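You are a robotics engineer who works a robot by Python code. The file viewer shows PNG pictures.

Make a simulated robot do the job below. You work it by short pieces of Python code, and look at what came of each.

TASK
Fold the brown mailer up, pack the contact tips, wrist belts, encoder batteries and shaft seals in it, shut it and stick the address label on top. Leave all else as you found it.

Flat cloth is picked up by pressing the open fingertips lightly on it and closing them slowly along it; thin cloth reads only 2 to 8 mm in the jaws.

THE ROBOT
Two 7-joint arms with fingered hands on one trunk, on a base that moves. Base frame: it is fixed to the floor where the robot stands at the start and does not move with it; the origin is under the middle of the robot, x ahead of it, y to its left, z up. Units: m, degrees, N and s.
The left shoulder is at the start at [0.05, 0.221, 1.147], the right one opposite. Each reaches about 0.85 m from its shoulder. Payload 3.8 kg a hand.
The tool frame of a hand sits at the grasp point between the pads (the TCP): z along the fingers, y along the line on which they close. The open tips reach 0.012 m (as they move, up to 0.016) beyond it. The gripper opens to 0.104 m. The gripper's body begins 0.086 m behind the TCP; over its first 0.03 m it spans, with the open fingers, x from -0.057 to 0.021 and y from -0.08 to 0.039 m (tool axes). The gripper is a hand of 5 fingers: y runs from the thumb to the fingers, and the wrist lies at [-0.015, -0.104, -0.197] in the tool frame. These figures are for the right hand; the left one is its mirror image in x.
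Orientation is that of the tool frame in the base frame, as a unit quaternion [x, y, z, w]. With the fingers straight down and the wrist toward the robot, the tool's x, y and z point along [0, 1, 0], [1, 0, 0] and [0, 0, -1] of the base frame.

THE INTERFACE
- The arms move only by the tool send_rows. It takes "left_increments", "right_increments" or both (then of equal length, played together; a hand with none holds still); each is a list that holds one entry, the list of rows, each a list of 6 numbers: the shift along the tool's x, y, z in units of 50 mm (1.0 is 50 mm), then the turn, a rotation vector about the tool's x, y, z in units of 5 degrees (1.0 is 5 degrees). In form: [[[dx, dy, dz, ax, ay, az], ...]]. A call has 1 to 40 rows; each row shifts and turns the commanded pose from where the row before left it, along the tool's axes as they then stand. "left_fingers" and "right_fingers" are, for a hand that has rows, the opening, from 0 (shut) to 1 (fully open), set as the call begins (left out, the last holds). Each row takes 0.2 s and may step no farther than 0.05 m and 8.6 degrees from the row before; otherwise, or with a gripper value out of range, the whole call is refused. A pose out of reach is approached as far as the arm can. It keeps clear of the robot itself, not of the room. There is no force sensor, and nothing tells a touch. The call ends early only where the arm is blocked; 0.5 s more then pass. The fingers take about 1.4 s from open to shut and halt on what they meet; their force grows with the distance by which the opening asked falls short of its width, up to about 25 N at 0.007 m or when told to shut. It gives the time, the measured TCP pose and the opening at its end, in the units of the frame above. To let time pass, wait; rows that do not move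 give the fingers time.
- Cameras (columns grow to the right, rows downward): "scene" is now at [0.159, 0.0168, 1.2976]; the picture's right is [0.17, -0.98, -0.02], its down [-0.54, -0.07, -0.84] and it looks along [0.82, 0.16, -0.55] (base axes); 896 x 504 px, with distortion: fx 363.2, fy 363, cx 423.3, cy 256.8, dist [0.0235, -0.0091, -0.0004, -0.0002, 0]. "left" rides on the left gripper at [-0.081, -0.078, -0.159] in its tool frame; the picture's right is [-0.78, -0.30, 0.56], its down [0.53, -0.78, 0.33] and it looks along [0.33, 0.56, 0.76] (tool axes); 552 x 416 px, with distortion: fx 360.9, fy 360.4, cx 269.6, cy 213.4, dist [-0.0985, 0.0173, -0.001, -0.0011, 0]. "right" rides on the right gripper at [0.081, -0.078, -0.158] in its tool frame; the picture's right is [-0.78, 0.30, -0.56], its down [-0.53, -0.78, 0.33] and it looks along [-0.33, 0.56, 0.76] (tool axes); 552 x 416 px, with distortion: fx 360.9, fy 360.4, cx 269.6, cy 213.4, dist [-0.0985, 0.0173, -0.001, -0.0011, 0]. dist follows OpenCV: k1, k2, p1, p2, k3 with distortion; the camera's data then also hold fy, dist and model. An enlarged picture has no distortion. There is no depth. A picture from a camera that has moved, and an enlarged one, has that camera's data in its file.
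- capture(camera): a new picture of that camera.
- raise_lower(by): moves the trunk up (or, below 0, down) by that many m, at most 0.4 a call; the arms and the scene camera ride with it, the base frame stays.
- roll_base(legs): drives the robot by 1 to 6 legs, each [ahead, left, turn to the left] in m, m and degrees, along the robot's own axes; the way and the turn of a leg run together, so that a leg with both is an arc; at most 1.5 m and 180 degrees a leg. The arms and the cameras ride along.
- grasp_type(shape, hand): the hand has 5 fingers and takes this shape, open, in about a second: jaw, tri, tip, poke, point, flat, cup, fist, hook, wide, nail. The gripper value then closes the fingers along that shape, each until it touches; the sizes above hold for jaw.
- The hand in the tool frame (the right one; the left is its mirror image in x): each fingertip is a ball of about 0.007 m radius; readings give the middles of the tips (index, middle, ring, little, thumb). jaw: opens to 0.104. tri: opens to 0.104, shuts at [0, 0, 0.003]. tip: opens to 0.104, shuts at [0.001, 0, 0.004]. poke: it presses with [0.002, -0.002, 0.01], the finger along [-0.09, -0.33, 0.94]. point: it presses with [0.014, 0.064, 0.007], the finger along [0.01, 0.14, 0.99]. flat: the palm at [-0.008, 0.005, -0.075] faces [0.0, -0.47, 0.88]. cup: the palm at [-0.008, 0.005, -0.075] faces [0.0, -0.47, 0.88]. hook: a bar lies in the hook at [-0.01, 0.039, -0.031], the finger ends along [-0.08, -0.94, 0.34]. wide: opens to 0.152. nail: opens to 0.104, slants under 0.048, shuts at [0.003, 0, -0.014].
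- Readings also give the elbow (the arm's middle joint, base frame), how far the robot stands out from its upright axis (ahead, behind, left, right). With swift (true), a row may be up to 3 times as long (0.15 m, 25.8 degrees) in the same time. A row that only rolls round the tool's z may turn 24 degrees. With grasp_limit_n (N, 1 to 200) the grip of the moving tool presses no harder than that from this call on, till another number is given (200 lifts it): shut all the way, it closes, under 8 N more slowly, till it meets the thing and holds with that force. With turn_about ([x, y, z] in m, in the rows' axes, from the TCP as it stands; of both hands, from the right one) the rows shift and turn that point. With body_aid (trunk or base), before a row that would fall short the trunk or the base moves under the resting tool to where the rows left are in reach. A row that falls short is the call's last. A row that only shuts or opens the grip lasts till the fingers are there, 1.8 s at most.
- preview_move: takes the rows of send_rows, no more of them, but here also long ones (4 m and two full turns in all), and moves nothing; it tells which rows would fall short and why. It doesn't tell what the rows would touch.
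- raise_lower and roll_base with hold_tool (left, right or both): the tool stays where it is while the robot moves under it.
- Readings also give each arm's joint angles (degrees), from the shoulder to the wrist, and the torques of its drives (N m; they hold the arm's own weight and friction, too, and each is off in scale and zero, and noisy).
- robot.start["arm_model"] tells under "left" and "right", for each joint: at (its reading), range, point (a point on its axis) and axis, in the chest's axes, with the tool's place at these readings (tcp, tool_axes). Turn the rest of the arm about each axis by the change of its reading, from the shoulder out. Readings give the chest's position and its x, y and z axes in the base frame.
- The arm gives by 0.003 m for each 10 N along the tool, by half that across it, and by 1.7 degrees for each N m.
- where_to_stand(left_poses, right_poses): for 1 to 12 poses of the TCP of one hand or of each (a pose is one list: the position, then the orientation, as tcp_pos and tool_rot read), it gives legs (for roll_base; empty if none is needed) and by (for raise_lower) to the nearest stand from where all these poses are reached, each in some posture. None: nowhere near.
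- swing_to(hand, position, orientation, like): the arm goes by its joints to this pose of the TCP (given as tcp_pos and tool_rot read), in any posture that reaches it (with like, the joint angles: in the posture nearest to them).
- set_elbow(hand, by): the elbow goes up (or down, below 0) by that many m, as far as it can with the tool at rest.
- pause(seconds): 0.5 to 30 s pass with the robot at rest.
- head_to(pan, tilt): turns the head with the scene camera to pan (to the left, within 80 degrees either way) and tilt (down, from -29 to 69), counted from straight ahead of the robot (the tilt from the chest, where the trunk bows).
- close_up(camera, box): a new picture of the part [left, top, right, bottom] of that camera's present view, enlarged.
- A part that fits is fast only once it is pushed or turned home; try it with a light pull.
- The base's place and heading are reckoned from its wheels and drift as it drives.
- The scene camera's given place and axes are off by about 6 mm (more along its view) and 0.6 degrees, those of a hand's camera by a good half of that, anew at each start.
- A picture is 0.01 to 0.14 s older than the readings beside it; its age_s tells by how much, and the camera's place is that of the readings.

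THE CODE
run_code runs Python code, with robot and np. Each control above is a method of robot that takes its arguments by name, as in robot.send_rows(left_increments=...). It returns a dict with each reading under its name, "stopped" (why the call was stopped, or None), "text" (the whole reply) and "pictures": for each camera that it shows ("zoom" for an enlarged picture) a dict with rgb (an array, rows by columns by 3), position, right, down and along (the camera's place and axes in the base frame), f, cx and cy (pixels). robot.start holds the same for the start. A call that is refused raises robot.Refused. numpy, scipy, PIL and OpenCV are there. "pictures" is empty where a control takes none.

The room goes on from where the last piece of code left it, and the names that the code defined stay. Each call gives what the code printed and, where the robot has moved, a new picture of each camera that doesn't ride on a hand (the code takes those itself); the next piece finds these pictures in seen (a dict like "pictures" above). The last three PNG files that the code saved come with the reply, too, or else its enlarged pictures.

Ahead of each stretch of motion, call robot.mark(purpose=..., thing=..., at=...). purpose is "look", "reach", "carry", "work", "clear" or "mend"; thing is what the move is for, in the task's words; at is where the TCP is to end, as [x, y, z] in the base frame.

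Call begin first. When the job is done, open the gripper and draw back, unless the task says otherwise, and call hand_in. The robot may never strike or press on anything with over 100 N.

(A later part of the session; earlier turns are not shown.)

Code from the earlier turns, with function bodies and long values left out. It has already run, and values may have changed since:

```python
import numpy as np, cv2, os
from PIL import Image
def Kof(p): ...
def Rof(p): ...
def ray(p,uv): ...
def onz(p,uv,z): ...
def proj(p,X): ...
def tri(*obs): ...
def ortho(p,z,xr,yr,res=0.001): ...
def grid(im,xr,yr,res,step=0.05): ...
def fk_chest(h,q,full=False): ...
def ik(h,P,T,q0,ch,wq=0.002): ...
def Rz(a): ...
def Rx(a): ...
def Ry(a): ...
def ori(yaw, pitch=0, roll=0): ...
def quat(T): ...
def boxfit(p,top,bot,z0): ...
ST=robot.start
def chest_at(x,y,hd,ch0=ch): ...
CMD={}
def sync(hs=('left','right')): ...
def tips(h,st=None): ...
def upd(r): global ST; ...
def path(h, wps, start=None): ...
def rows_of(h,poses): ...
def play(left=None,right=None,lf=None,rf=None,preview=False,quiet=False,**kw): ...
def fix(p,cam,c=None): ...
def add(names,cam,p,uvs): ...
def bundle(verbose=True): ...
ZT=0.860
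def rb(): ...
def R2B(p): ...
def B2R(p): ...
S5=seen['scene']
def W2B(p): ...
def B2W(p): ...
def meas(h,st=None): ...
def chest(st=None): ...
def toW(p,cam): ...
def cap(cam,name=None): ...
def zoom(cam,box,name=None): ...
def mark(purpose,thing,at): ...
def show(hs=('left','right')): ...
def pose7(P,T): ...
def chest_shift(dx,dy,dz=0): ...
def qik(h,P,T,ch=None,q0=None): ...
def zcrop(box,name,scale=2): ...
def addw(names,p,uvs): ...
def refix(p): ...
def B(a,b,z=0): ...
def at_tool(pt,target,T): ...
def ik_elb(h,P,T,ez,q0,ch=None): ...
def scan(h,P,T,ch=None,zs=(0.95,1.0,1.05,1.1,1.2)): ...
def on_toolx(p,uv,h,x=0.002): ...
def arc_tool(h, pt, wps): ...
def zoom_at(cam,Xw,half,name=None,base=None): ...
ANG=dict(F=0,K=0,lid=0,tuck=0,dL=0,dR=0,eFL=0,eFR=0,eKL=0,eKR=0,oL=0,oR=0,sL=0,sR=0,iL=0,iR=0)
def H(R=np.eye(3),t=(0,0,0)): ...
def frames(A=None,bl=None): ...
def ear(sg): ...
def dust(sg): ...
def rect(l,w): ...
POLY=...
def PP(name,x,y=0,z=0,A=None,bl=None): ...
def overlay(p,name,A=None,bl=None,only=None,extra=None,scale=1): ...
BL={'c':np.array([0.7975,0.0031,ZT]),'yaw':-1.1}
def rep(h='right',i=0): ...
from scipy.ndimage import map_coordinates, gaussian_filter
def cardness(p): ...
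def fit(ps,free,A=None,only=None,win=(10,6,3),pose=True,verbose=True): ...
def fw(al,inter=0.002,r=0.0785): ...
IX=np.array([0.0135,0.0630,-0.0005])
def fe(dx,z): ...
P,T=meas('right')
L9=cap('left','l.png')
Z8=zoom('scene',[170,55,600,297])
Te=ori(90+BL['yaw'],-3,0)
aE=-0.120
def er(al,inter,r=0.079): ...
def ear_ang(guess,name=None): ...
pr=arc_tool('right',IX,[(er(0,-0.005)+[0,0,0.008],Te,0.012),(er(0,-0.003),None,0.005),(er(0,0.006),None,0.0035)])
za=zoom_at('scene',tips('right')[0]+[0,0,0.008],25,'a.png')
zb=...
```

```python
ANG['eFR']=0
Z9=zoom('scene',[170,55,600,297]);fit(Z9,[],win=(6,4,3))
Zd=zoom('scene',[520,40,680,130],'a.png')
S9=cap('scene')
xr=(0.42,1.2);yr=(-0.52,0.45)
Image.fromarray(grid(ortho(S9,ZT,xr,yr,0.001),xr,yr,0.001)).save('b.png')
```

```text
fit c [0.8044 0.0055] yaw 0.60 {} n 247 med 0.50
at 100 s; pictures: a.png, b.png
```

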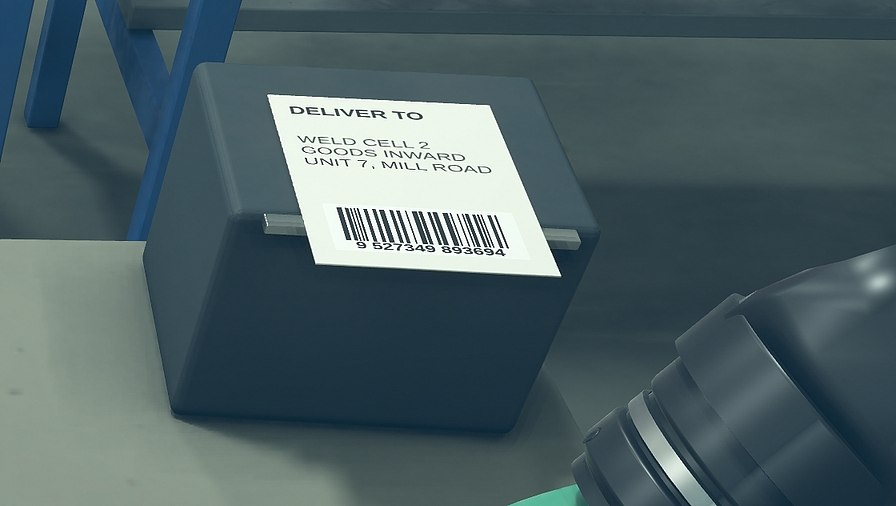

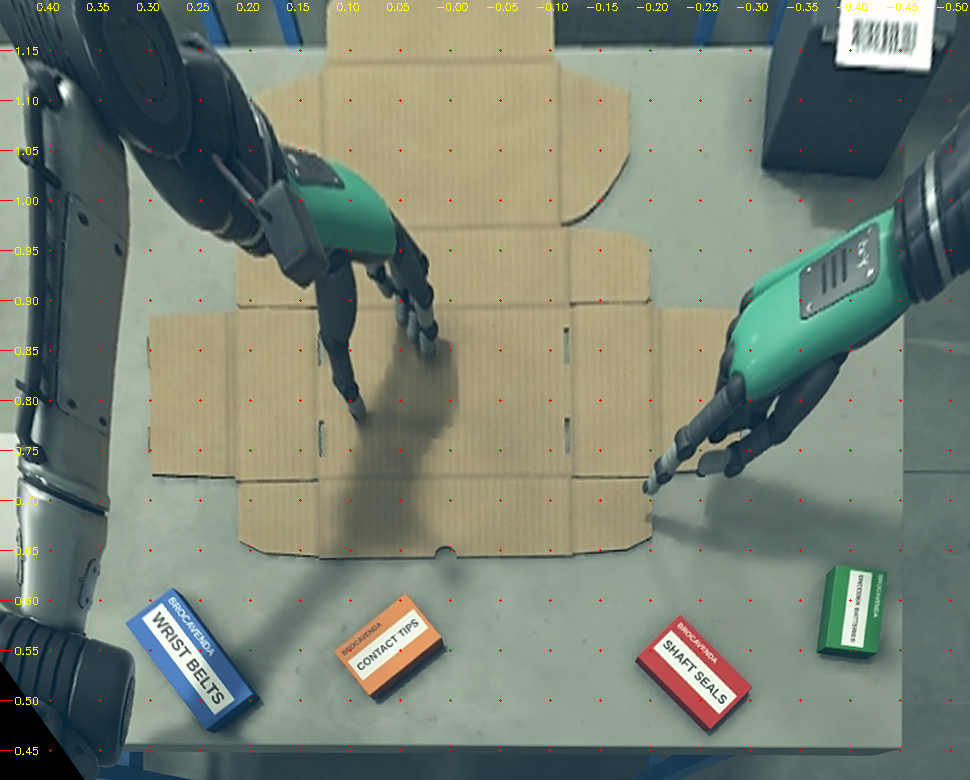

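```python
OBST={'disp':[(1.03,-0.311),(1.024,-0.432),(1.15,-0.44),(1.15,-0.318)],'tips':[(0.594,0.043),(0.55,0.006),(0.498,0.074),(0.542,0.11)],
'seals':[(0.575,-0.226),(0.508,-0.296),(0.468,-0.256),(0.535,-0.186)],'batt':[(0.625,-0.37),(0.621,-0.425),(0.541,-0.42),(0.546,-0.366)],'belts':[(0.6,0.27),(0.498,0.188),(0.467,0.235),(0.568,0.315)]}
def outline(bl,A=None):
    f=frames(A,bl);Q=[]
    for k,poly in POLY.items():
        q=(np.array([[x,y,0,1] for x,y in poly])@f[k].T)[:,:2]
        Q+= [np.linspace(q[i],q[(i+1)%len(q)],14) for i in range(len(q))]
    return np.concatenate(Q)
def clear(bl,A=None):
    Q=outline(bl,A);out={}
    for k,o in OBST.items():
        o=np.array(o);d=[]
        for i in range(4):
            a,b=o[i],o[(i+1)%4];t=np.clip((Q-a)@(b-a)/((b-a)@(b-a)),0,1);d.append(np.linalg.norm(Q-a-t[:,None]*(b-a),axis=1).min())
        out[k]=round(min(d),3)
    return out
res=[]
for psi in range(15,45,3):
    for cx in np.arange(0.75,0.83,0.01):
        cy=-0.452-0.028-(Rz(psi)@[-0.145,-0.205,0])[1]
        c=clear({'c':np.array([cx,cy,ZT]),'yaw':psi});res.append((min(c.values()),psi,round(cx,2),round(cy,3),c))
res.sort(key=lambda r:-r[0])
for r in res[:6]: print(r[:4],{k:float(v) for k,v in r[4].items()})
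```

```text
(np.float64(0.019), 27, np.float64(0.78), np.float64(-0.232)) {'disp': 0.021, 'tips': 0.029, 'seals': 0.019, 'batt': 0.038, 'belts': 0.211}
(np.float64(0.016), 27, np.float64(0.79), np.float64(-0.232)) {'disp': 0.016, 'tips': 0.035, 'seals': 0.026, 'batt': 0.047, 'belts': 0.215}
(np.float64(0.013), 30, np.float64(0.78), np.float64(-0.23)) {'disp': 0.02, 'tips': 0.028, 'seals': 0.013, 'batt': 0.042, 'belts': 0.212}
(np.float64(0.01), 27, np.float64(0.77), np.float64(-0.232)) {'disp': 0.02, 'tips': 0.022, 'seals': 0.01, 'batt': 0.03, 'belts': 0.206}
(np.float64(0.01), 30, np.float64(0.79), np.float64(-0.23)) {'disp': 0.01, 'tips': 0.035, 'seals': 0.022, 'batt': 0.051, 'belts': 0.217}
(np.float64(0.009), 33, np.float64(0.78), np.float64(-0.229)) {'disp': 0.016, 'tips': 0.031, 'seals': 0.009, 'batt': 0.044, 'belts': 0.212}
at 100 s; pictures: none, as the robot has not moved
```

```python
def drag_path(h,c1,yaw1,n,ease=True):
    c0=BL['c'].copy();y0=BL['yaw'];P0,T0=CMD[h];out=[]
    for i in range(1,n+1):
        s=i/n
        if ease: s=0.5*s+0.5*(3*s*s-2*s**3)
        c=c0+(np.array([c1[0],c1[1],ZT])-c0)*s;R=Rz((yaw1-y0)*s)
        out.append((c+R@(P0-c0),R@T0))
    return out
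for s in np.linspace(0,1,6):
    print(clear({'c':np.array([0.8044-0.0044*s,0.0055-0.1255*s,ZT]),'yaw':0.6+10.4*s}))
for s in np.linspace(0,1,5):
    print(clear({'c':np.array([0.80-0.017*s,-0.12-0.112*s,ZT]),'yaw':11+16*s}))
pl=drag_path('left',(0.783,-0.232),27,4);q=None
for P,T in pl: q=qik('left',P,T,q0=q)
TH=np.array([0,-0.034,0.003]);Tt=ori(72,40)
qik('right',at_tool(TH,(0.745,-0.475,ZT-0.012),Tt),Tt);
```

```text
{'disp': np.float64(0.131), 'tips': np.float64(0.048), 'seals': np.float64(0.088), 'batt': np.float64(0.133), 'belts': np.float64(0.084)}
{'disp': np.float64(0.115), 'tips': np.float64(0.044), 'seals': np.float64(0.082), 'batt': np.float64(0.127), 'belts': np.float64(0.102)}
{'disp': np.float64(0.099), 'tips': np.float64(0.038), 'seals': np.float64(0.083), 'batt': np.float64(0.12), 'belts': np.float64(0.105)}
{'disp': np.float64(0.081), 'tips': np.float64(0.032), 'seals': np.float64(0.081), 'batt': np.float64(0.098), 'belts': np.float64(0.108)}
{'disp': np.float64(0.065), 'tips': np.float64(0.025), 'seals': np.float64(0.081), 'batt': np.float64(0.081), 'belts': np.float64(0.119)}
{'disp': np.float64(0.051), 'tips': np.float64(0.021), 'seals': np.float64(0.078), 'batt': np.float64(0.07), 'belts': np.float64(0.135)}
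{'disp': np.float64(0.051), 'tips': np.float64(0.021), 'seals': np.float64(0.078), 'batt': np.float64(0.07), 'belts': np.float64(0.135)}
{'disp': np.float64(0.041), 'tips': np.float64(0.029), 'seals': np.float64(0.071), 'batt': np.float64(0.064), 'belts': np.float64(0.15)}
{'disp': np.float64(0.033), 'tips': np.float64(0.036), 'seals': np.float64(0.058), 'batt': np.float64(0.058), 'belts': np.float64(0.167)}
{'disp': np.float64(0.028), 'tips': np.float64(0.012), 'seals': np.float64(0.041), 'batt': np.float64(0.051), 'belts': np.float64(0.186)}
{'disp': np.float64(0.021), 'tips': np.float64(0.031), 'seals': np.float64(0.021), 'batt': np.float64(0.041), 'belts': np.float64(0.213)}
left [0.803 0.01  0.865] [ 50.  23. -36.  91.  45. -75.  -3.] err 0.000 0.0 elbow [0.47 0.26 0.96] wrist [0.73 0.09 1.06]
left [ 0.789 -0.061  0.865] [ 50.  15. -42.  92.  31. -78.  13.] err 0.000 0.0 elbow [0.48 0.22 0.95] wrist [0.71 0.01 1.06]
left [ 0.775 -0.132  0.865] [ 52.   4. -47.  88.  19. -81.  27.] err 0.000 0.0 elbow [0.49 0.16 0.95] wrist [ 0.69 -0.08  1.06]
left [ 0.766 -0.182  0.865] [ 53.  -4. -51.  82.  12. -83.  36.] err 0.000 0.0 elbow [0.49 0.12 0.96] wrist [ 0.67 -0.13  1.06]
right [ 0.752 -0.452  0.872] [ 50.  50. -24.  40. 129. -95. -99.] err 0.000 0.0 elbow [ 0.42 -0.5   1.02] wrist [ 0.7  -0.65  0.96]
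at 100 s; pictures: none, as the robot has not moved
```

```python
pl=drag_path('left',(0.805,-0.125),9,10)
mark('carry','brown mailer',pl[-1][0])
pr=path('right',[(CMD['right'][0]+[0,-0.03,0.04],None,0.03),((0.70,-0.46,0.95),ori(55,25),0.03)])
play(pl,pr)
BL['c'][:2]=(0.805,-0.125);BL['yaw']=9
Z9=zoom('scene',[250,50,730,320]);fit(Z9,[],win=(14,8,4,3));overlay(Z9,'a.png')
```

```text
left [ 0.8064 -0.0704  0.8739] err mm [1.8 1.9 8.9] 0.9deg gap 0.0749 q [ 54  13 -42  86  35 -76   7] elb [0.49 0.21 0.96]
right [ 0.6994 -0.4591  0.9514] err mm [-0.6  0.9  1.4] 0.3deg gap 0.0959 q [ 30  93 -35  90 158 -55 -87] elb [ 0.29 -0.57  1.16]
fit c [ 0.8073 -0.1155] yaw 2.57 {} n 72 med 1.60
at 103 s; pictures: scene, a.png
```

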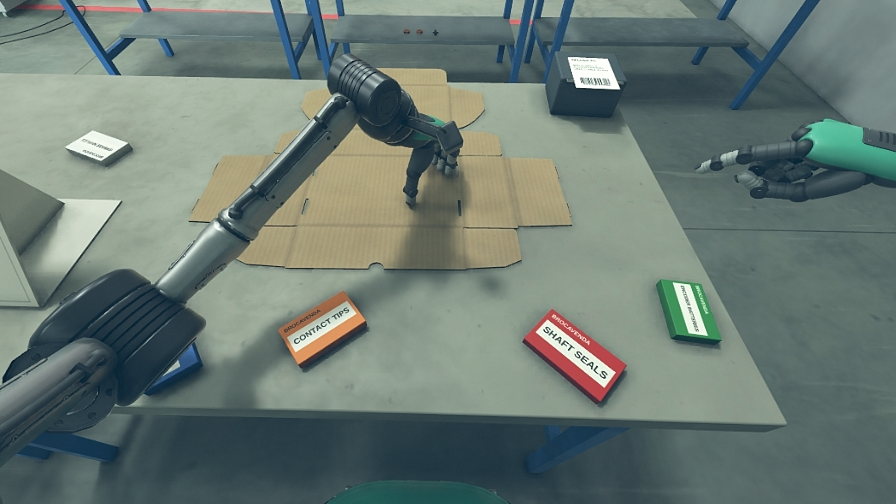

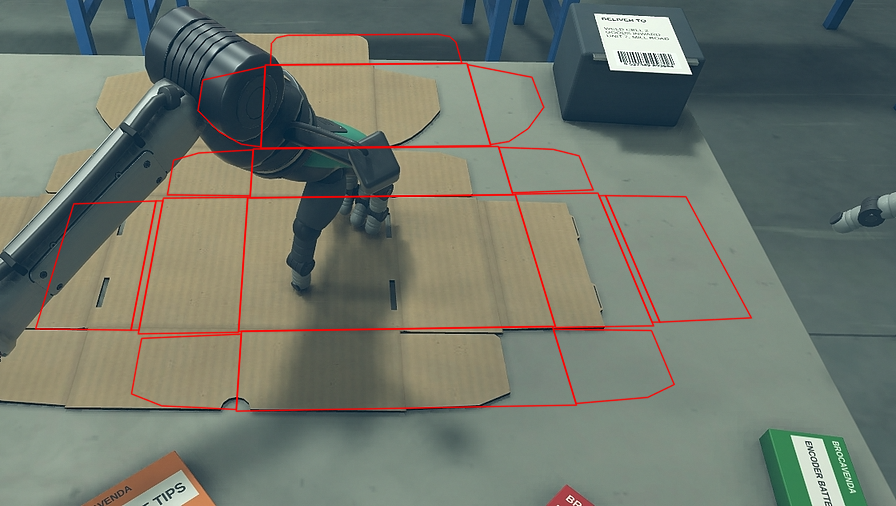

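```python
BL['c'][:2]=(0.8044,0.0055);BL['yaw']=0.6
Tl=ori(-55)
Pl=B(0.012,0.035,0.0125)
mark('mend','brown mailer',Pl)
pl=path('left',[(CMD['left'][0]+[0,0,0.02],None,0.012),(Pl+[0,0,0.012],Tl,0.022),(Pl+[0,0,-0.004],None,0.006)])
play(pl,None,lf=1.0)
print(np.array(ST['left_fingertips'])[[0,1,4]],tips('left')[[0,1,4]].round(4))
pl=drag_path('left',(0.8044,-0.03),2.5,4)
play(pl,None)
Z9=zoom('scene',[170,55,600,297],'a.png');zoom_at('scene',CMD['left'][0],45,'b.png');
```

```text
left [0.8162 0.0409 0.8724] err mm [0.2 0.2 3.9] 0.8deg gap 0.0954 q [ 53  24 -33  83  59 -76 -26] elb [0.48 0.27 0.97]
[[-0.0053  0.0579  0.0036]
 [ 0.0102  0.059   0.0028]
 [-0.0003 -0.0596  0.0011]] [[ 0.845  -0.0097  0.8696]
 [ 0.8584 -0.0017  0.8705]
 [ 0.7818  0.0895  0.8705]]
left [0.8148 0.0072 0.8732] err mm [-0.   1.7  4.7] 1.1deg gap 0.096 q [ 54  21 -35  84  55 -76 -20] elb [0.49 0.25 0.97]
at 109 s; pictures: scene, a.png, b.png
```

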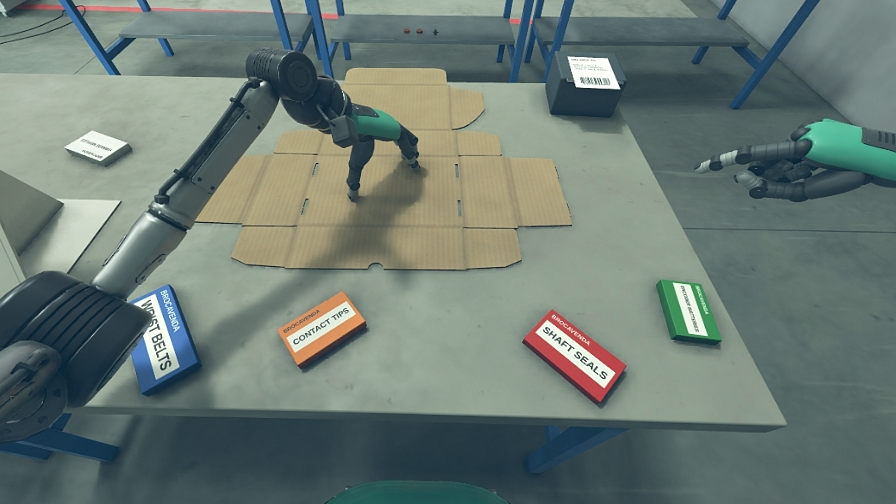

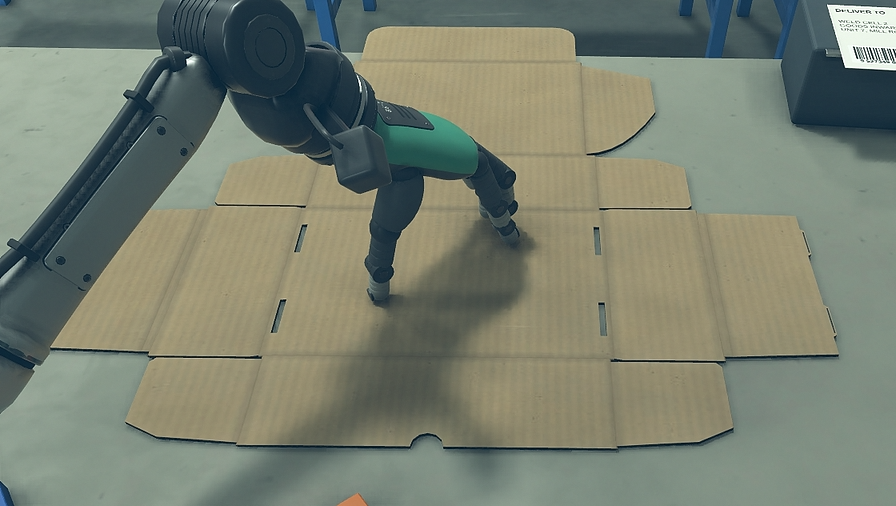

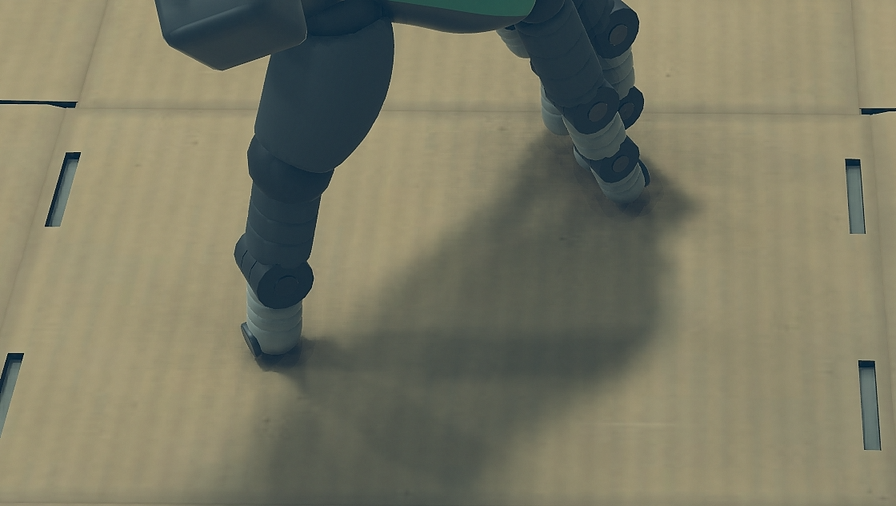

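```python
s5=toW(S5,'scene')
b0=onz(s5,(152,245),ZT+0.003);d=ray(s5,(108,33))[0];top=s5['position']+d*(b0[1]-s5['position'][1])/d[1]
print('card edge',b0.round(3),top.round(3))
CARD=np.linspace(b0,top,30)
def card_clear(q):
    c,C=chest();p,t,pts=fk_chest('left',q,True);pts=pts@C.T+c
    seg=np.linspace(pts[3],pts[5],20)
    dd=seg[:,None]-CARD[None];dd[...,1]=np.minimum(dd[...,1],0)
    return np.linalg.norm(dd,axis=2).min().round(3)
Tl=ori(4)
q=None
for P in (B(0,0.315,0.03),B(0,0.305,0.0105)):
    q=qik('left',P,Tl,q0=q);print(card_clear(q))
for s in np.linspace(0,1,6):
    print({k:float(v) for k,v in clear({'c':np.array([0.8044-0.006*s,0.0055-0.183*s,ZT]),'yaw':0.6+14.4*s}).items()})
```

```text
card edge [0.574 0.421 0.863] [0.729 0.421 1.123]
left [0.801 0.32  0.89 ] [ 34.  42.  -6.  95.  38. -79.  12.] err 0.000 0.0 elbow [0.39 0.36 0.97] wrist [0.7  0.33 1.09]
0.094
left [0.801 0.31  0.87 ] [ 32.  41.  -7.  95.  36. -77.  13.] err 0.000 0.0 elbow [0.39 0.35 0.96] wrist [0.7  0.32 1.07]
0.102
{'disp': 0.131, 'tips': 0.048, 'seals': 0.088, 'batt': 0.133, 'belts': 0.084}
{'disp': 0.107, 'tips': 0.041, 'seals': 0.082, 'batt': 0.125, 'belts': 0.108}
{'disp': 0.083, 'tips': 0.032, 'seals': 0.08, 'batt': 0.099, 'belts': 0.108}
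{'disp': 0.06, 'tips': 0.023, 'seals': 0.079, 'batt': 0.076, 'belts': 0.126}
{'disp': 0.038, 'tips': 0.025, 'seals': 0.075, 'batt': 0.062, 'belts': 0.15}
{'disp': 0.015, 'tips': 0.053, 'seals': 0.065, 'batt': 0.056, 'belts': 0.175}
at 109 s; pictures: none, as the robot has not moved
```

```python
Tl=ori(4)
mark('carry','brown mailer',B(0,0.303,0.0105))
pl=path('left',[(CMD['left'][0]+[0,0.01,0.025],None,0.015),(B(0,0.316,0.028),Tl,0.04),(B(0,0.314,0.0105),None,0.009),(B(0,0.3035,0.0105),None,0.006)])
play(pl,None,lf=0.74)
print(tips('left')[[0,1,4]].round(4))
pl=drag_path('left',(0.802,-0.085),8,8)
play(pl,None)
BL['c'][:2]=(0.802,-0.085);BL['yaw']=8
Z9=zoom('scene',[190,50,690,332]);overlay(Z9,'a.png')
```

```text
left [0.8016 0.3086 0.8715] err mm [ 0.4 -0.4  1. ] 0.3deg gap 0.0767 q [ 34  48 -13  96  41 -74  18] elb [0.38 0.37 0.98]
[[0.8461 0.3062 0.8674]
 [0.8456 0.3228 0.8675]
 [0.7556 0.3048 0.8681]]
left [0.7601 0.2149 0.8709] err mm [ 0.3 -0.6  0.4] 0.5deg gap 0.0768 q [ 30  42 -19 112  27 -86  39] elb [0.38 0.35 0.95]
at 115 s; pictures: scene, a.png
```

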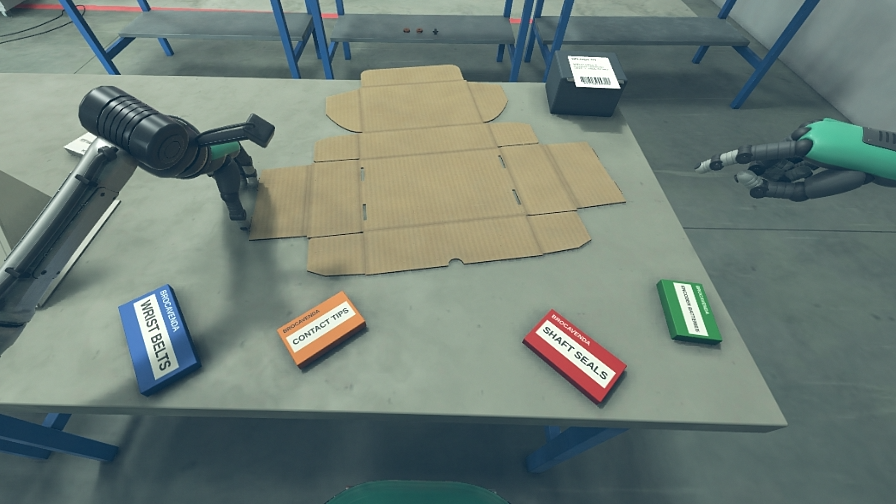

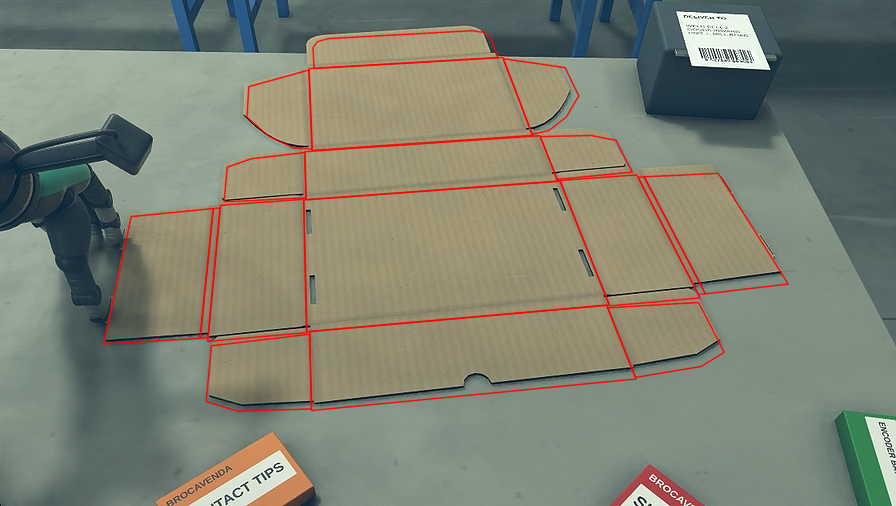

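```python
BL['c'][:2]=(0.809,-0.084);BL['yaw']=8.7
fit(Z9,[],win=(8,5,3))
for psi in (15,18,21,24,27,30):
    for cx in (0.80,0.815,0.83):
        cy=-0.452-0.03-(Rz(psi)@[-0.0785,-0.291,0])[1]
        ey=cy+(Rz(psi)@[-0.145,-0.205,0])[1]
        print(psi,cx,round(cy,3),'ear y',round(ey,3),{k:float(v) for k,v in clear({'c':np.array([cx,cy,ZT]),'yaw':psi}).items()})
```

```text
fit c [ 0.812  -0.0832] yaw 9.16 {} n 268 med 0.51
15 0.8 -0.181 ear y -0.416 {'disp': 0.012, 'tips': 0.057, 'seals': 0.066, 'batt': 0.056, 'belts': 0.178}
15 0.815 -0.181 ear y -0.416 {'disp': 0.013, 'tips': 0.066, 'seals': 0.081, 'batt': 0.07, 'belts': 0.188}
15 0.83 -0.181 ear y -0.416 {'disp': 0.001, 'tips': 0.076, 'seals': 0.095, 'batt': 0.084, 'belts': 0.197}
18 0.8 -0.181 ear y -0.421 {'disp': 0.025, 'tips': 0.048, 'seals': 0.065, 'batt': 0.062, 'belts': 0.177}
18 0.815 -0.181 ear y -0.421 {'disp': 0.011, 'tips': 0.062, 'seals': 0.079, 'batt': 0.076, 'belts': 0.186}
18 0.83 -0.181 ear y -0.421 {'disp': 0.001, 'tips': 0.077, 'seals': 0.094, 'batt': 0.091, 'belts': 0.196}
21 0.8 -0.182 ear y -0.426 {'disp': 0.02, 'tips': 0.033, 'seals': 0.063, 'batt': 0.068, 'belts': 0.177}
21 0.815 -0.182 ear y -0.426 {'disp': 0.005, 'tips': 0.047, 'seals': 0.077, 'batt': 0.082, 'belts': 0.186}
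21 0.83 -0.182 ear y -0.426 {'disp': 0.001, 'tips': 0.061, 'seals': 0.091, 'batt': 0.096, 'belts': 0.195}
24 0.8 -0.184 ear y -0.43 {'disp': 0.014, 'tips': 0.017, 'seals': 0.06, 'batt': 0.073, 'belts': 0.178}
24 0.815 -0.184 ear y -0.43 {'disp': 0.001, 'tips': 0.032, 'seals': 0.074, 'batt': 0.086, 'belts': 0.187}
24 0.83 -0.184 ear y -0.43 {'disp': 0.0, 'tips': 0.046, 'seals': 0.087, 'batt': 0.1, 'belts': 0.197}
27 0.8 -0.187 ear y -0.436 {'disp': 0.011, 'tips': 0.007, 'seals': 0.055, 'batt': 0.076, 'belts': 0.181}
27 0.815 -0.187 ear y -0.436 {'disp': 0.004, 'tips': 0.02, 'seals': 0.069, 'batt': 0.09, 'belts': 0.19}
27 0.83 -0.187 ear y -0.436 {'disp': 0.0, 'tips': 0.034, 'seals': 0.082, 'batt': 0.103, 'belts': 0.199}
30 0.8 -0.191 ear y -0.441 {'disp': 0.012, 'tips': 0.011, 'seals': 0.05, 'batt': 0.078, 'belts': 0.188}
30 0.815 -0.191 ear y -0.441 {'disp': 0.0, 'tips': 0.021, 'seals': 0.063, 'batt': 0.091, 'belts': 0.196}
30 0.83 -0.191 ear y -0.441 {'disp': 0.0, 'tips': 0.031, 'seals': 0.076, 'batt': 0.104, 'belts': 0.204}
at 115 s; pictures: none, as the robot has not moved
```

```python
IX=np.array([0.0138,0.0625,0.0])
Tg=ori(22,12)
tgt=B(0.094,-0.255,0.0065)
q=qik('right',at_tool(IX,tgt,Tg),Tg)
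mark('carry','brown mailer',at_tool(IX,tgt,Tg))
pr=arc_tool('right',IX,[(tgt+[0,0,0.025],Tg,0.04),(tgt,None,0.009),(B(0.0865,-0.255,0.0065),None,0.005)])
play(None,pr);rep()
pl=drag_path('left',(0.804,-0.181),17,10);pr=drag_path('right',(0.804,-0.181),17,10)
qik('right',*pr[-1]);qik('left',*pl[-1])
print((pr[-1][0]+pr[-1][1]@IX).round(3))
zoom('scene',[450,60,730,240],'a.png');
```

```text
right [ 0.894 -0.356  0.854] [ 60.  49. -51.  74.  72. -42.  -9.] err 0.000 0.0 elbow [ 0.44 -0.49  1.03] wrist [ 0.77 -0.42  1.02]
right [ 0.8877 -0.3576  0.8529] err mm [ 1.1 -0.7 -0.6] 0.1deg gap 0.0959 q [ 62  52 -56  76  74 -40  -7] elb [ 0.44 -0.5   1.04]
[0.0135 0.0629 0.0005] [ 0.9398 -0.3221  0.8655] [15.3, 4.34, 8.5, 2.75, 0.38, 0.96, -0.04]
right [ 0.915 -0.442  0.854] [ 67.  42. -45.  45.  93. -52. -49.] err 0.000 0.0 elbow [ 0.48 -0.46  1.05] wrist [ 0.8  -0.53  1.02]
left [0.711 0.108 0.87 ] [  32.   31.  -32.  122.   10. -102.   55.] err 0.000 0.0 elbow [0.4  0.3  0.92] wrist [0.61 0.09 1.07]
[ 0.961 -0.4    0.866]
at 118 s; pictures: scene, a.png
```

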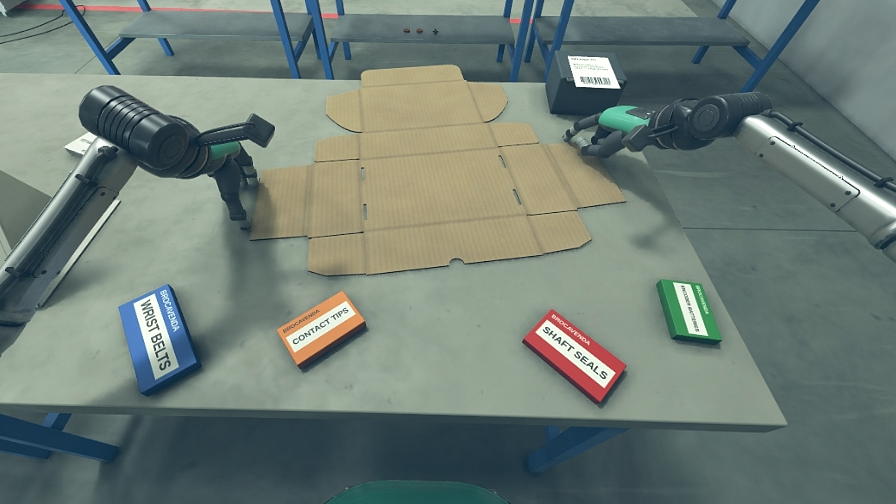

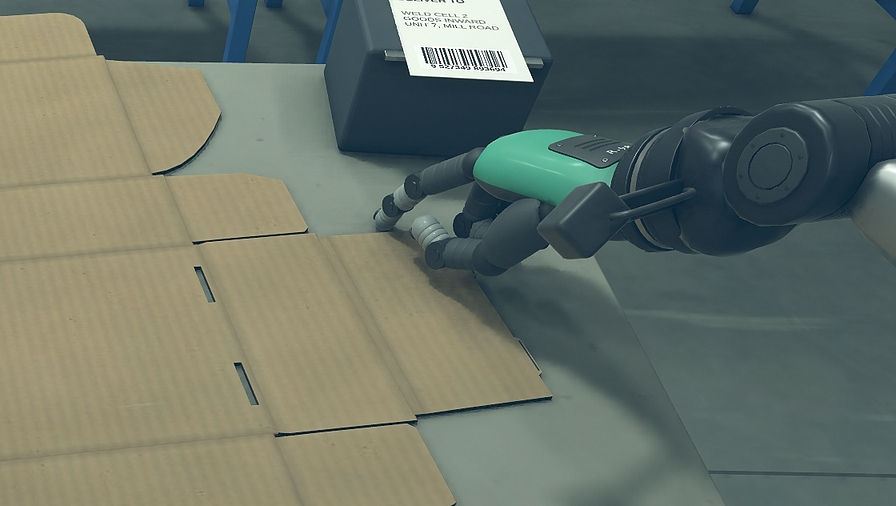

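```python
mark('carry','brown mailer',pl[-1][0])
play(pl[:6],pr[:6])
s=0.5*0.6+0.5*(3*0.36-2*0.216)
c0=BL['c'].copy();y0=BL['yaw']
BL['c'][:2]=c0[:2]+(np.array([0.804,-0.181])-c0[:2])*s;BL['yaw']=y0+(17-y0)*s;print(BL)
Z9=zoom('scene',[240,50,740,332]);fit(Z9,[],win=(10,6,3));overlay(Z9,'a.png')
```

```text
left [0.7286 0.1497 0.8722] err mm [-0.8  0.7  1.7] 0.6deg gap 0.0767 q [ 31  36 -26 120  16 -96  50] elb [0.39 0.32 0.94]
right [ 0.9052 -0.4123  0.8528] err mm [ 0.6 -1.7 -0.7] 0.2deg gap 0.0959 q [ 64  48 -51  59  90 -45 -34] elb [ 0.45 -0.48  1.04]
{'c': array([ 0.80702534, -0.1442421 ,  0.86      ]), 'yaw': np.float64(14.053633380335768)}
fit c [ 0.8112 -0.1433] yaw 13.67 {} n 252 med 0.52
at 120 s; pictures: scene, a.png
```

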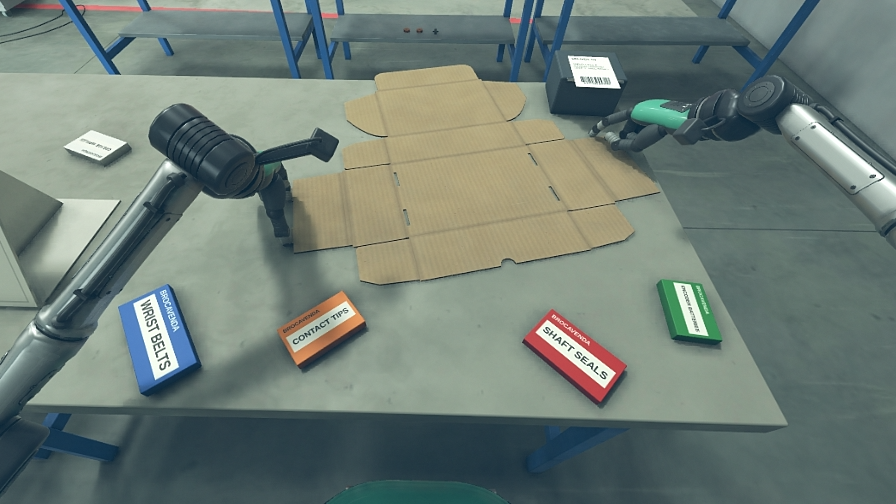

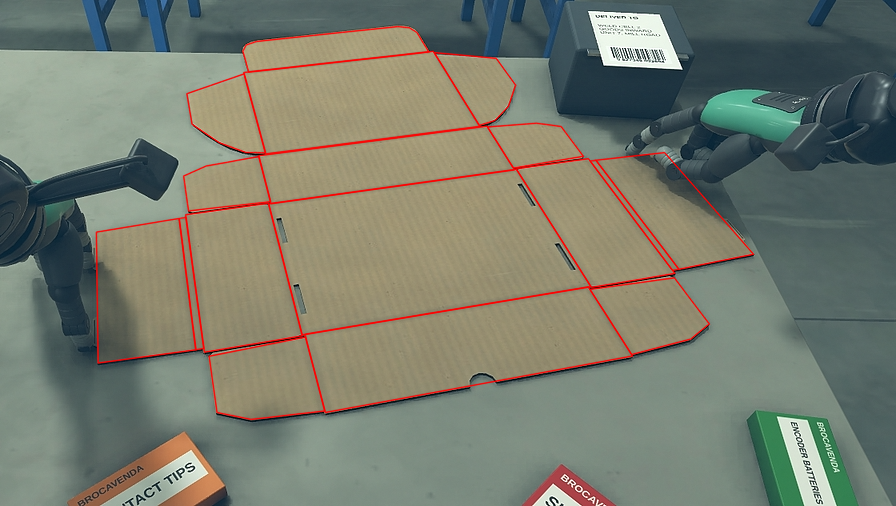

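```python
play(pl[6:],pr[6:])
BL['c'][:2]=(0.808,-0.180);BL['yaw']=16.6
Z9=zoom('scene',[260,50,760,332]);fit(Z9,[],win=(10,6,3));overlay(Z9,'a.png')
print('corner',B(-0.0785,-0.291).round(4),B(0.0785,-0.291).round(4),clear(BL))
print('table end',onz(Z9,[(765,330),(850,465)],ZT).round(4))
```

```text
left [0.7104 0.107  0.8719] err mm [-1.1 -0.9  1.4] 0.6deg gap 0.0769 q [  32   31  -32  122   10 -102   55] elb [0.4  0.29 0.92]
right [ 0.9145 -0.4422  0.8527] err mm [-0.6 -0.3 -0.8] 0.2deg gap 0.0 q [ 68  43 -47  45  95 -51 -49] elb [ 0.48 -0.46  1.05]
fit c [ 0.8094 -0.1785] yaw 16.17 {} n 250 med 0.63
corner [ 0.815  -0.4799  0.86  ] [ 0.9658 -0.4362  0.86  ] {'disp': np.float64(0.02), 'tips': np.float64(0.062), 'seals': np.float64(0.076), 'batt': np.float64(0.068), 'belts': np.float64(0.182)}
table end [[ 0.7157 -0.4531  0.86  ]
 [ 0.5894 -0.4622  0.86  ]]
at 121 s; pictures: scene, a.png
```

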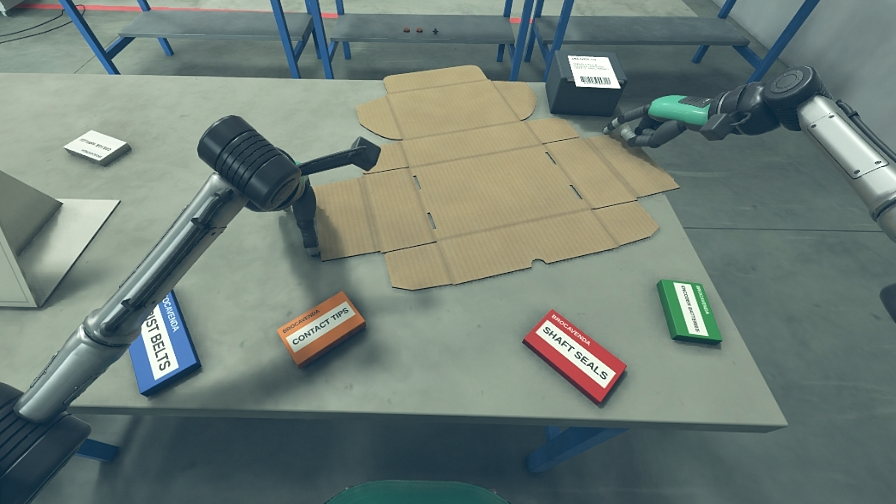

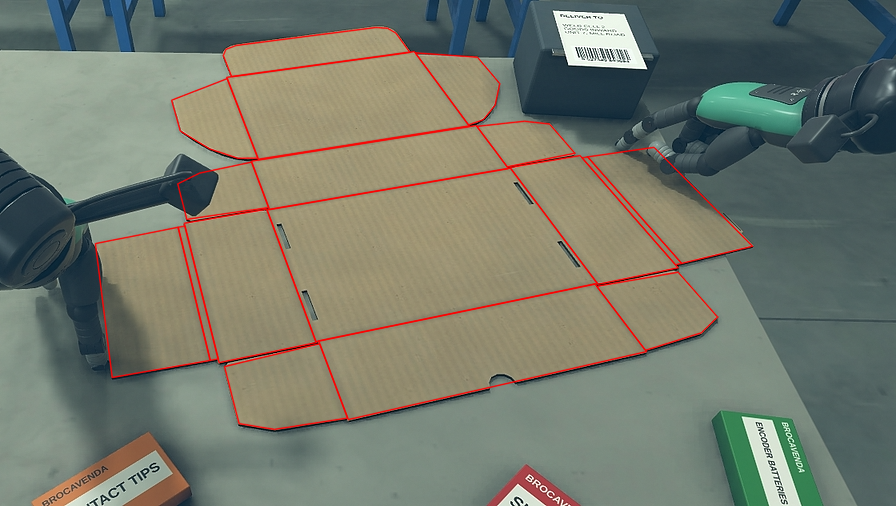

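```python
TH=np.array([0,-0.029,0.003])
for yaw,pit in ((25,45),(35,45),(45,40)):
    T=ori(yaw,pit);qik('right',at_tool(TH,(0.822,-0.468,ZT-0.014),T),T)
for yaw,pit in ((-20,40),(-35,40),(-50,40)):
    T=ori(yaw,pit);print(yaw);scan('left',at_tool(TH,B(-0.155,0.04,0.012),T),T,zs=(0.93,0.97,1.02))
```

```text
right [ 0.839 -0.46   0.869] [ 18.  41.   5.  78. 112. -39. -74.] err 0.000 0.0 elbow [ 0.33 -0.48  0.94] wrist [ 0.65 -0.56  0.93]
right [ 0.837 -0.457  0.869] [ 26.  44.   0.  67. 121. -51. -83.] err 0.000 0.0 elbow [ 0.36 -0.48  0.95] wrist [ 0.67 -0.59  0.93]
right [ 0.836 -0.454  0.867] [ 38.  48. -14.  55. 125. -62. -86.] err 0.000 0.0 elbow [ 0.4  -0.49  0.99] wrist [ 0.7  -0.61  0.95]
-20
   0.93 [ 48.  17. -81. 116. -29. -74.  73.] err 0.000 0.0 elbow [0.46 0.22 0.93]
   0.97 [ 60.  18. -91. 116. -24. -78.  83.] err 0.000 0.0 elbow [0.5  0.22 0.97]
   1.02 [  73.   17. -101.  116.  -17.  -82.   93.] err 0.000 0.0 elbow [0.53 0.22 1.02]
-35
   0.93 [ 45.  25. -75. 119. -21. -53.  64.] err 0.000 0.0 elbow [0.44 0.26 0.93]
   0.97 [ 57.  27. -86. 119. -20. -57.  76.] err 0.000 0.0 elbow [0.48 0.26 0.97]
   1.02 [ 71.  26. -98. 119. -19. -61.  88.] err 0.000 0.0 elbow [0.51 0.26 1.02]
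-50
   0.93 [ 42.  29. -67. 118.  -1. -34.  44.] err 0.000 0.0 elbow [0.43 0.28 0.93]
   0.97 [ 55.  32. -79. 118.  -8. -35.  62.] err 0.000 0.0 elbow [0.47 0.29 0.97]
   1.02 [ 69.  33. -93. 118. -15. -38.  81.] err 0.000 0.0 elbow [0.5  0.29 1.02]
at 121 s; pictures: none, as the robot has not moved
```

```python
Tr=ori(35,45);Tl=ori(-35,40)
THr=np.array([0,-0.031,0.003]);THl=np.array([0,-0.046,0.003])
mark('reach','overhanging side panel of the mailer',at_tool(THr,(0.79,-0.49,0.88),Tr))
pr=path('right',[(CMD['right'][0]+[0,-0.005,0.035],None,0.02),(at_tool(THr,(0.79,-0.49,0.885),Tr),Tr,0.03)])
pl=path('left',[(CMD['left'][0]+[0,0.005,0.04],None,0.02),(at_tool(THl,B(-0.21,0.07,0.055),Tl),Tl,0.04)])
play(pl,pr)
upd(robot.grasp_type(shape='jaw',hand='right'))
e=B2W(ST['left_elbow'])[2]
if e<0.97: upd(robot.set_elbow(hand='left',by=float(1.0-e)))
show()
```

```text
left [ 0.6154 -0.1889  0.9454] err mm [-0.1  0.  -1.5] 0.1deg gap 0.0764 q [ 35  21 -68 132 -19 -63  50] elb [0.41 0.24 0.9 ]
right [ 0.8055 -0.4788  0.9087] err mm [-0.7 -0.2 -0.3] 0.2deg gap 0.0 q [ 17  60  -6  76 142 -44 -86] elb [ 0.32 -0.53  1.01]
left [ 0.6152 -0.1901  0.9449] err mm [-0.3 -1.3 -2. ] 0.2deg gap 0.0764 q [ 66  27 -90 132 -15 -70  77] elb [0.5  0.27 1.  ]
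right [ 0.8056 -0.479   0.9084] err mm [-0.7 -0.4 -0.6] 0.3deg gap 0.1013 q [ 17  60  -6  76 142 -44 -86] elb [ 0.32 -0.53  1.01]
at 127 s; pictures: scene
```

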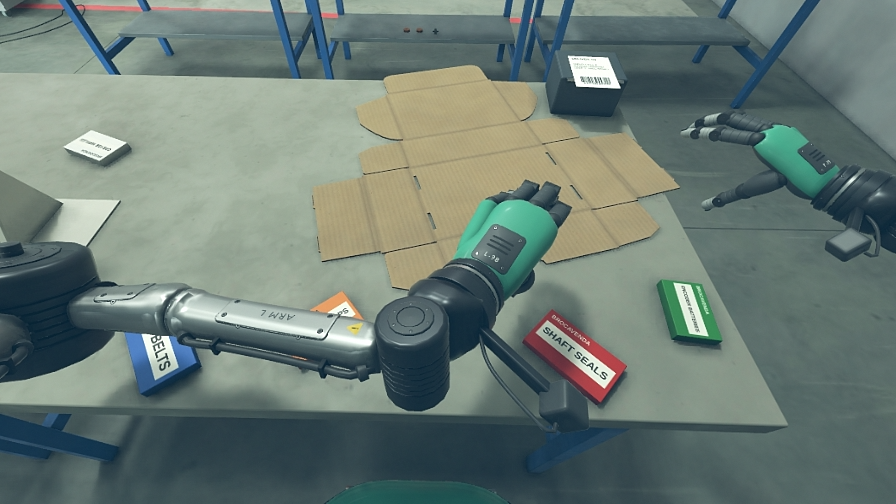

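```python
mark('reach','overhanging side panel of the mailer',at_tool(THr,(0.822,-0.468,0.845),Tr))
pr=arc_tool('right',THr,[((0.795,-0.484,0.86),None,0.008),((0.80,-0.478,0.844),None,0.008),((0.823,-0.469,0.844),None,0.008)])
play(None,pr,rf=0.46);print(tips('right').round(4))
R10=cap('right','r.png');zoom_at('scene',tips('right')[4],45,'a.png');
```

```text
right [ 0.8402 -0.4597  0.8671] err mm [ 0.9 -2.  -0.9] 0.2deg gap 0.0468 q [ 27  50 -11  66 134 -46 -88] elb [ 0.36 -0.5   0.97]
[[ 0.8573 -0.4411  0.8851]
 [ 0.8662 -0.455   0.8864]
 [ 0.874  -0.4692  0.8894]
 [ 0.8772 -0.4867  0.8992]
 [ 0.8238 -0.4718  0.8421]]
at 130 s; pictures: scene, r.png, a.png
```

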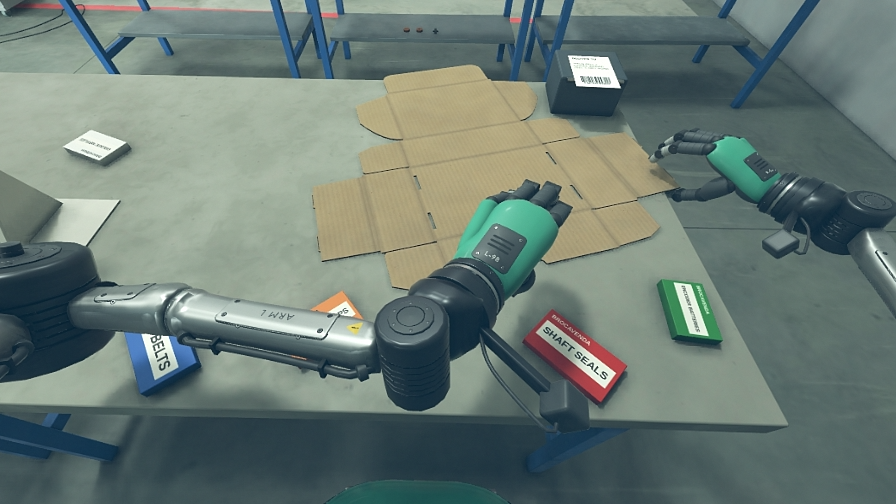

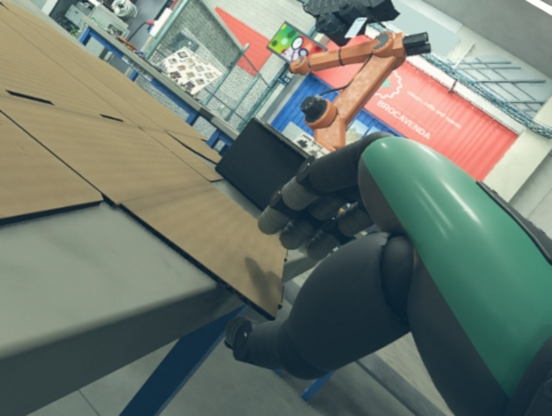

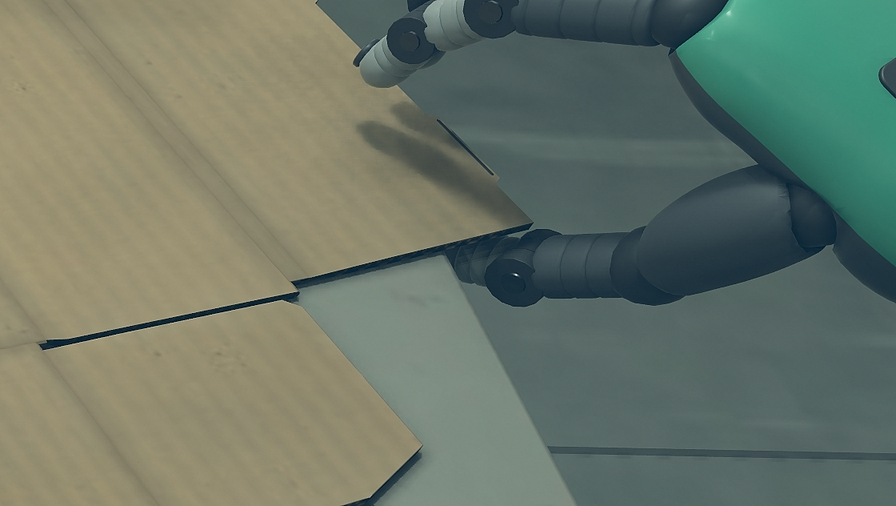

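```python
mark('work','side panel of the mailer',at_tool(THr,(0.822,-0.452,0.90),Tr))
pr=arc_tool('right',THr,[((0.824,-0.465,0.856),None,0.006),((0.824,-0.464,0.872),None,0.006),((0.822,-0.452,0.884),None,0.007),((0.822,-0.450,0.90),None,0.007)])
play(None,pr);print(tips('right')[4].round(4))
R10=cap('right','r.png');L10=cap('left','l.png');Z10=zoom('scene',[260,50,760,332],'a.png')
```

```text
right [ 0.8389 -0.4402  0.9223] err mm [ 0.7 -1.6 -1.7] 0.3deg gap 0.0468 q [ 26  56 -10  77 132 -41 -78] elb [ 0.35 -0.52  1.  ]
[ 0.8211 -0.4506  0.8973]
at 132 s; pictures: scene, r.png, l.png, a.png
```

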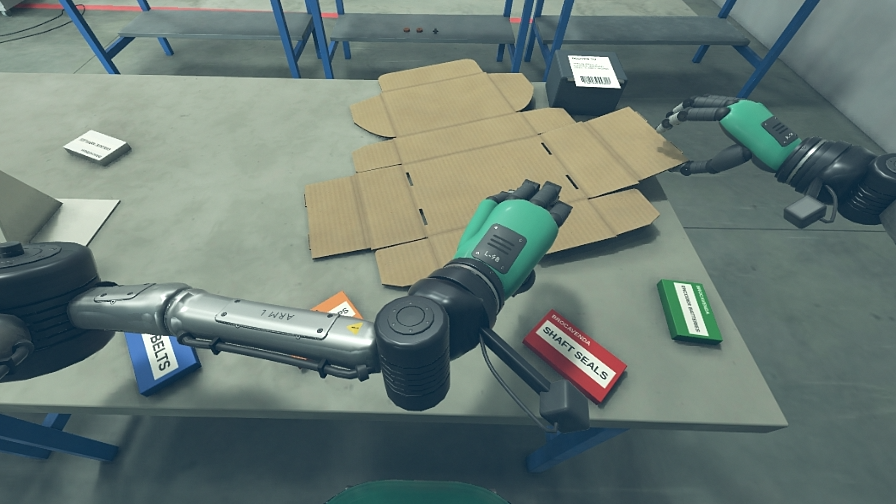

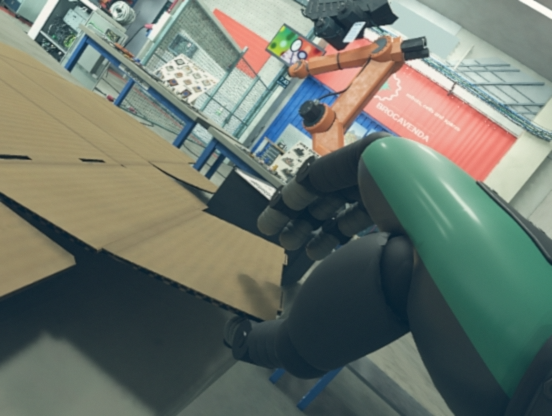

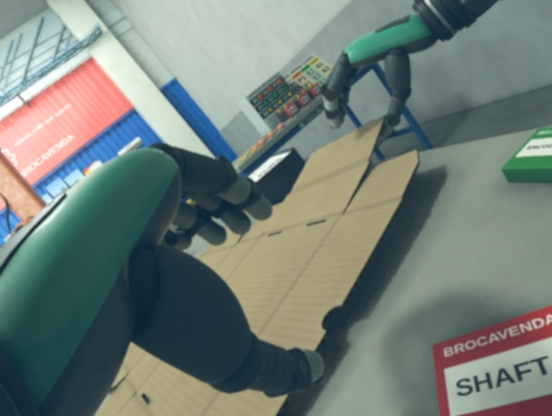

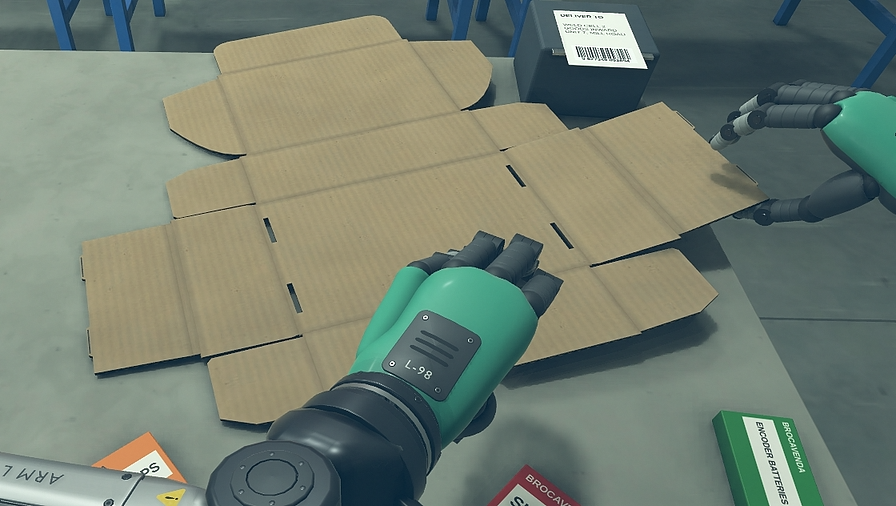

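```python
pr=path('right',[(CMD['right'][0]+[0.0,0.002,0.02],None,0.004)])
play(None,pr,rf=0.11);print(tips('right').round(4))
R10=cap('right','r.png');L10=cap('left','l.png');Z10=zoom('scene',[260,50,760,332],'a.png')
```

```text
right [ 0.8386 -0.4369  0.9429] err mm [ 0.4 -0.2 -1.1] 0.3deg gap 0.0192 q [ 26  58 -11  80 131 -40 -74] elb [ 0.35 -0.53  1.01]
[[ 0.8424 -0.4273  0.9486]
 [ 0.8558 -0.4389  0.9502]
 [ 0.8604 -0.4549  0.9497]
 [ 0.8637 -0.4721  0.9602]
 [ 0.8312 -0.4412  0.9339]]
at 134 s; pictures: scene, r.png, l.png, a.png
```

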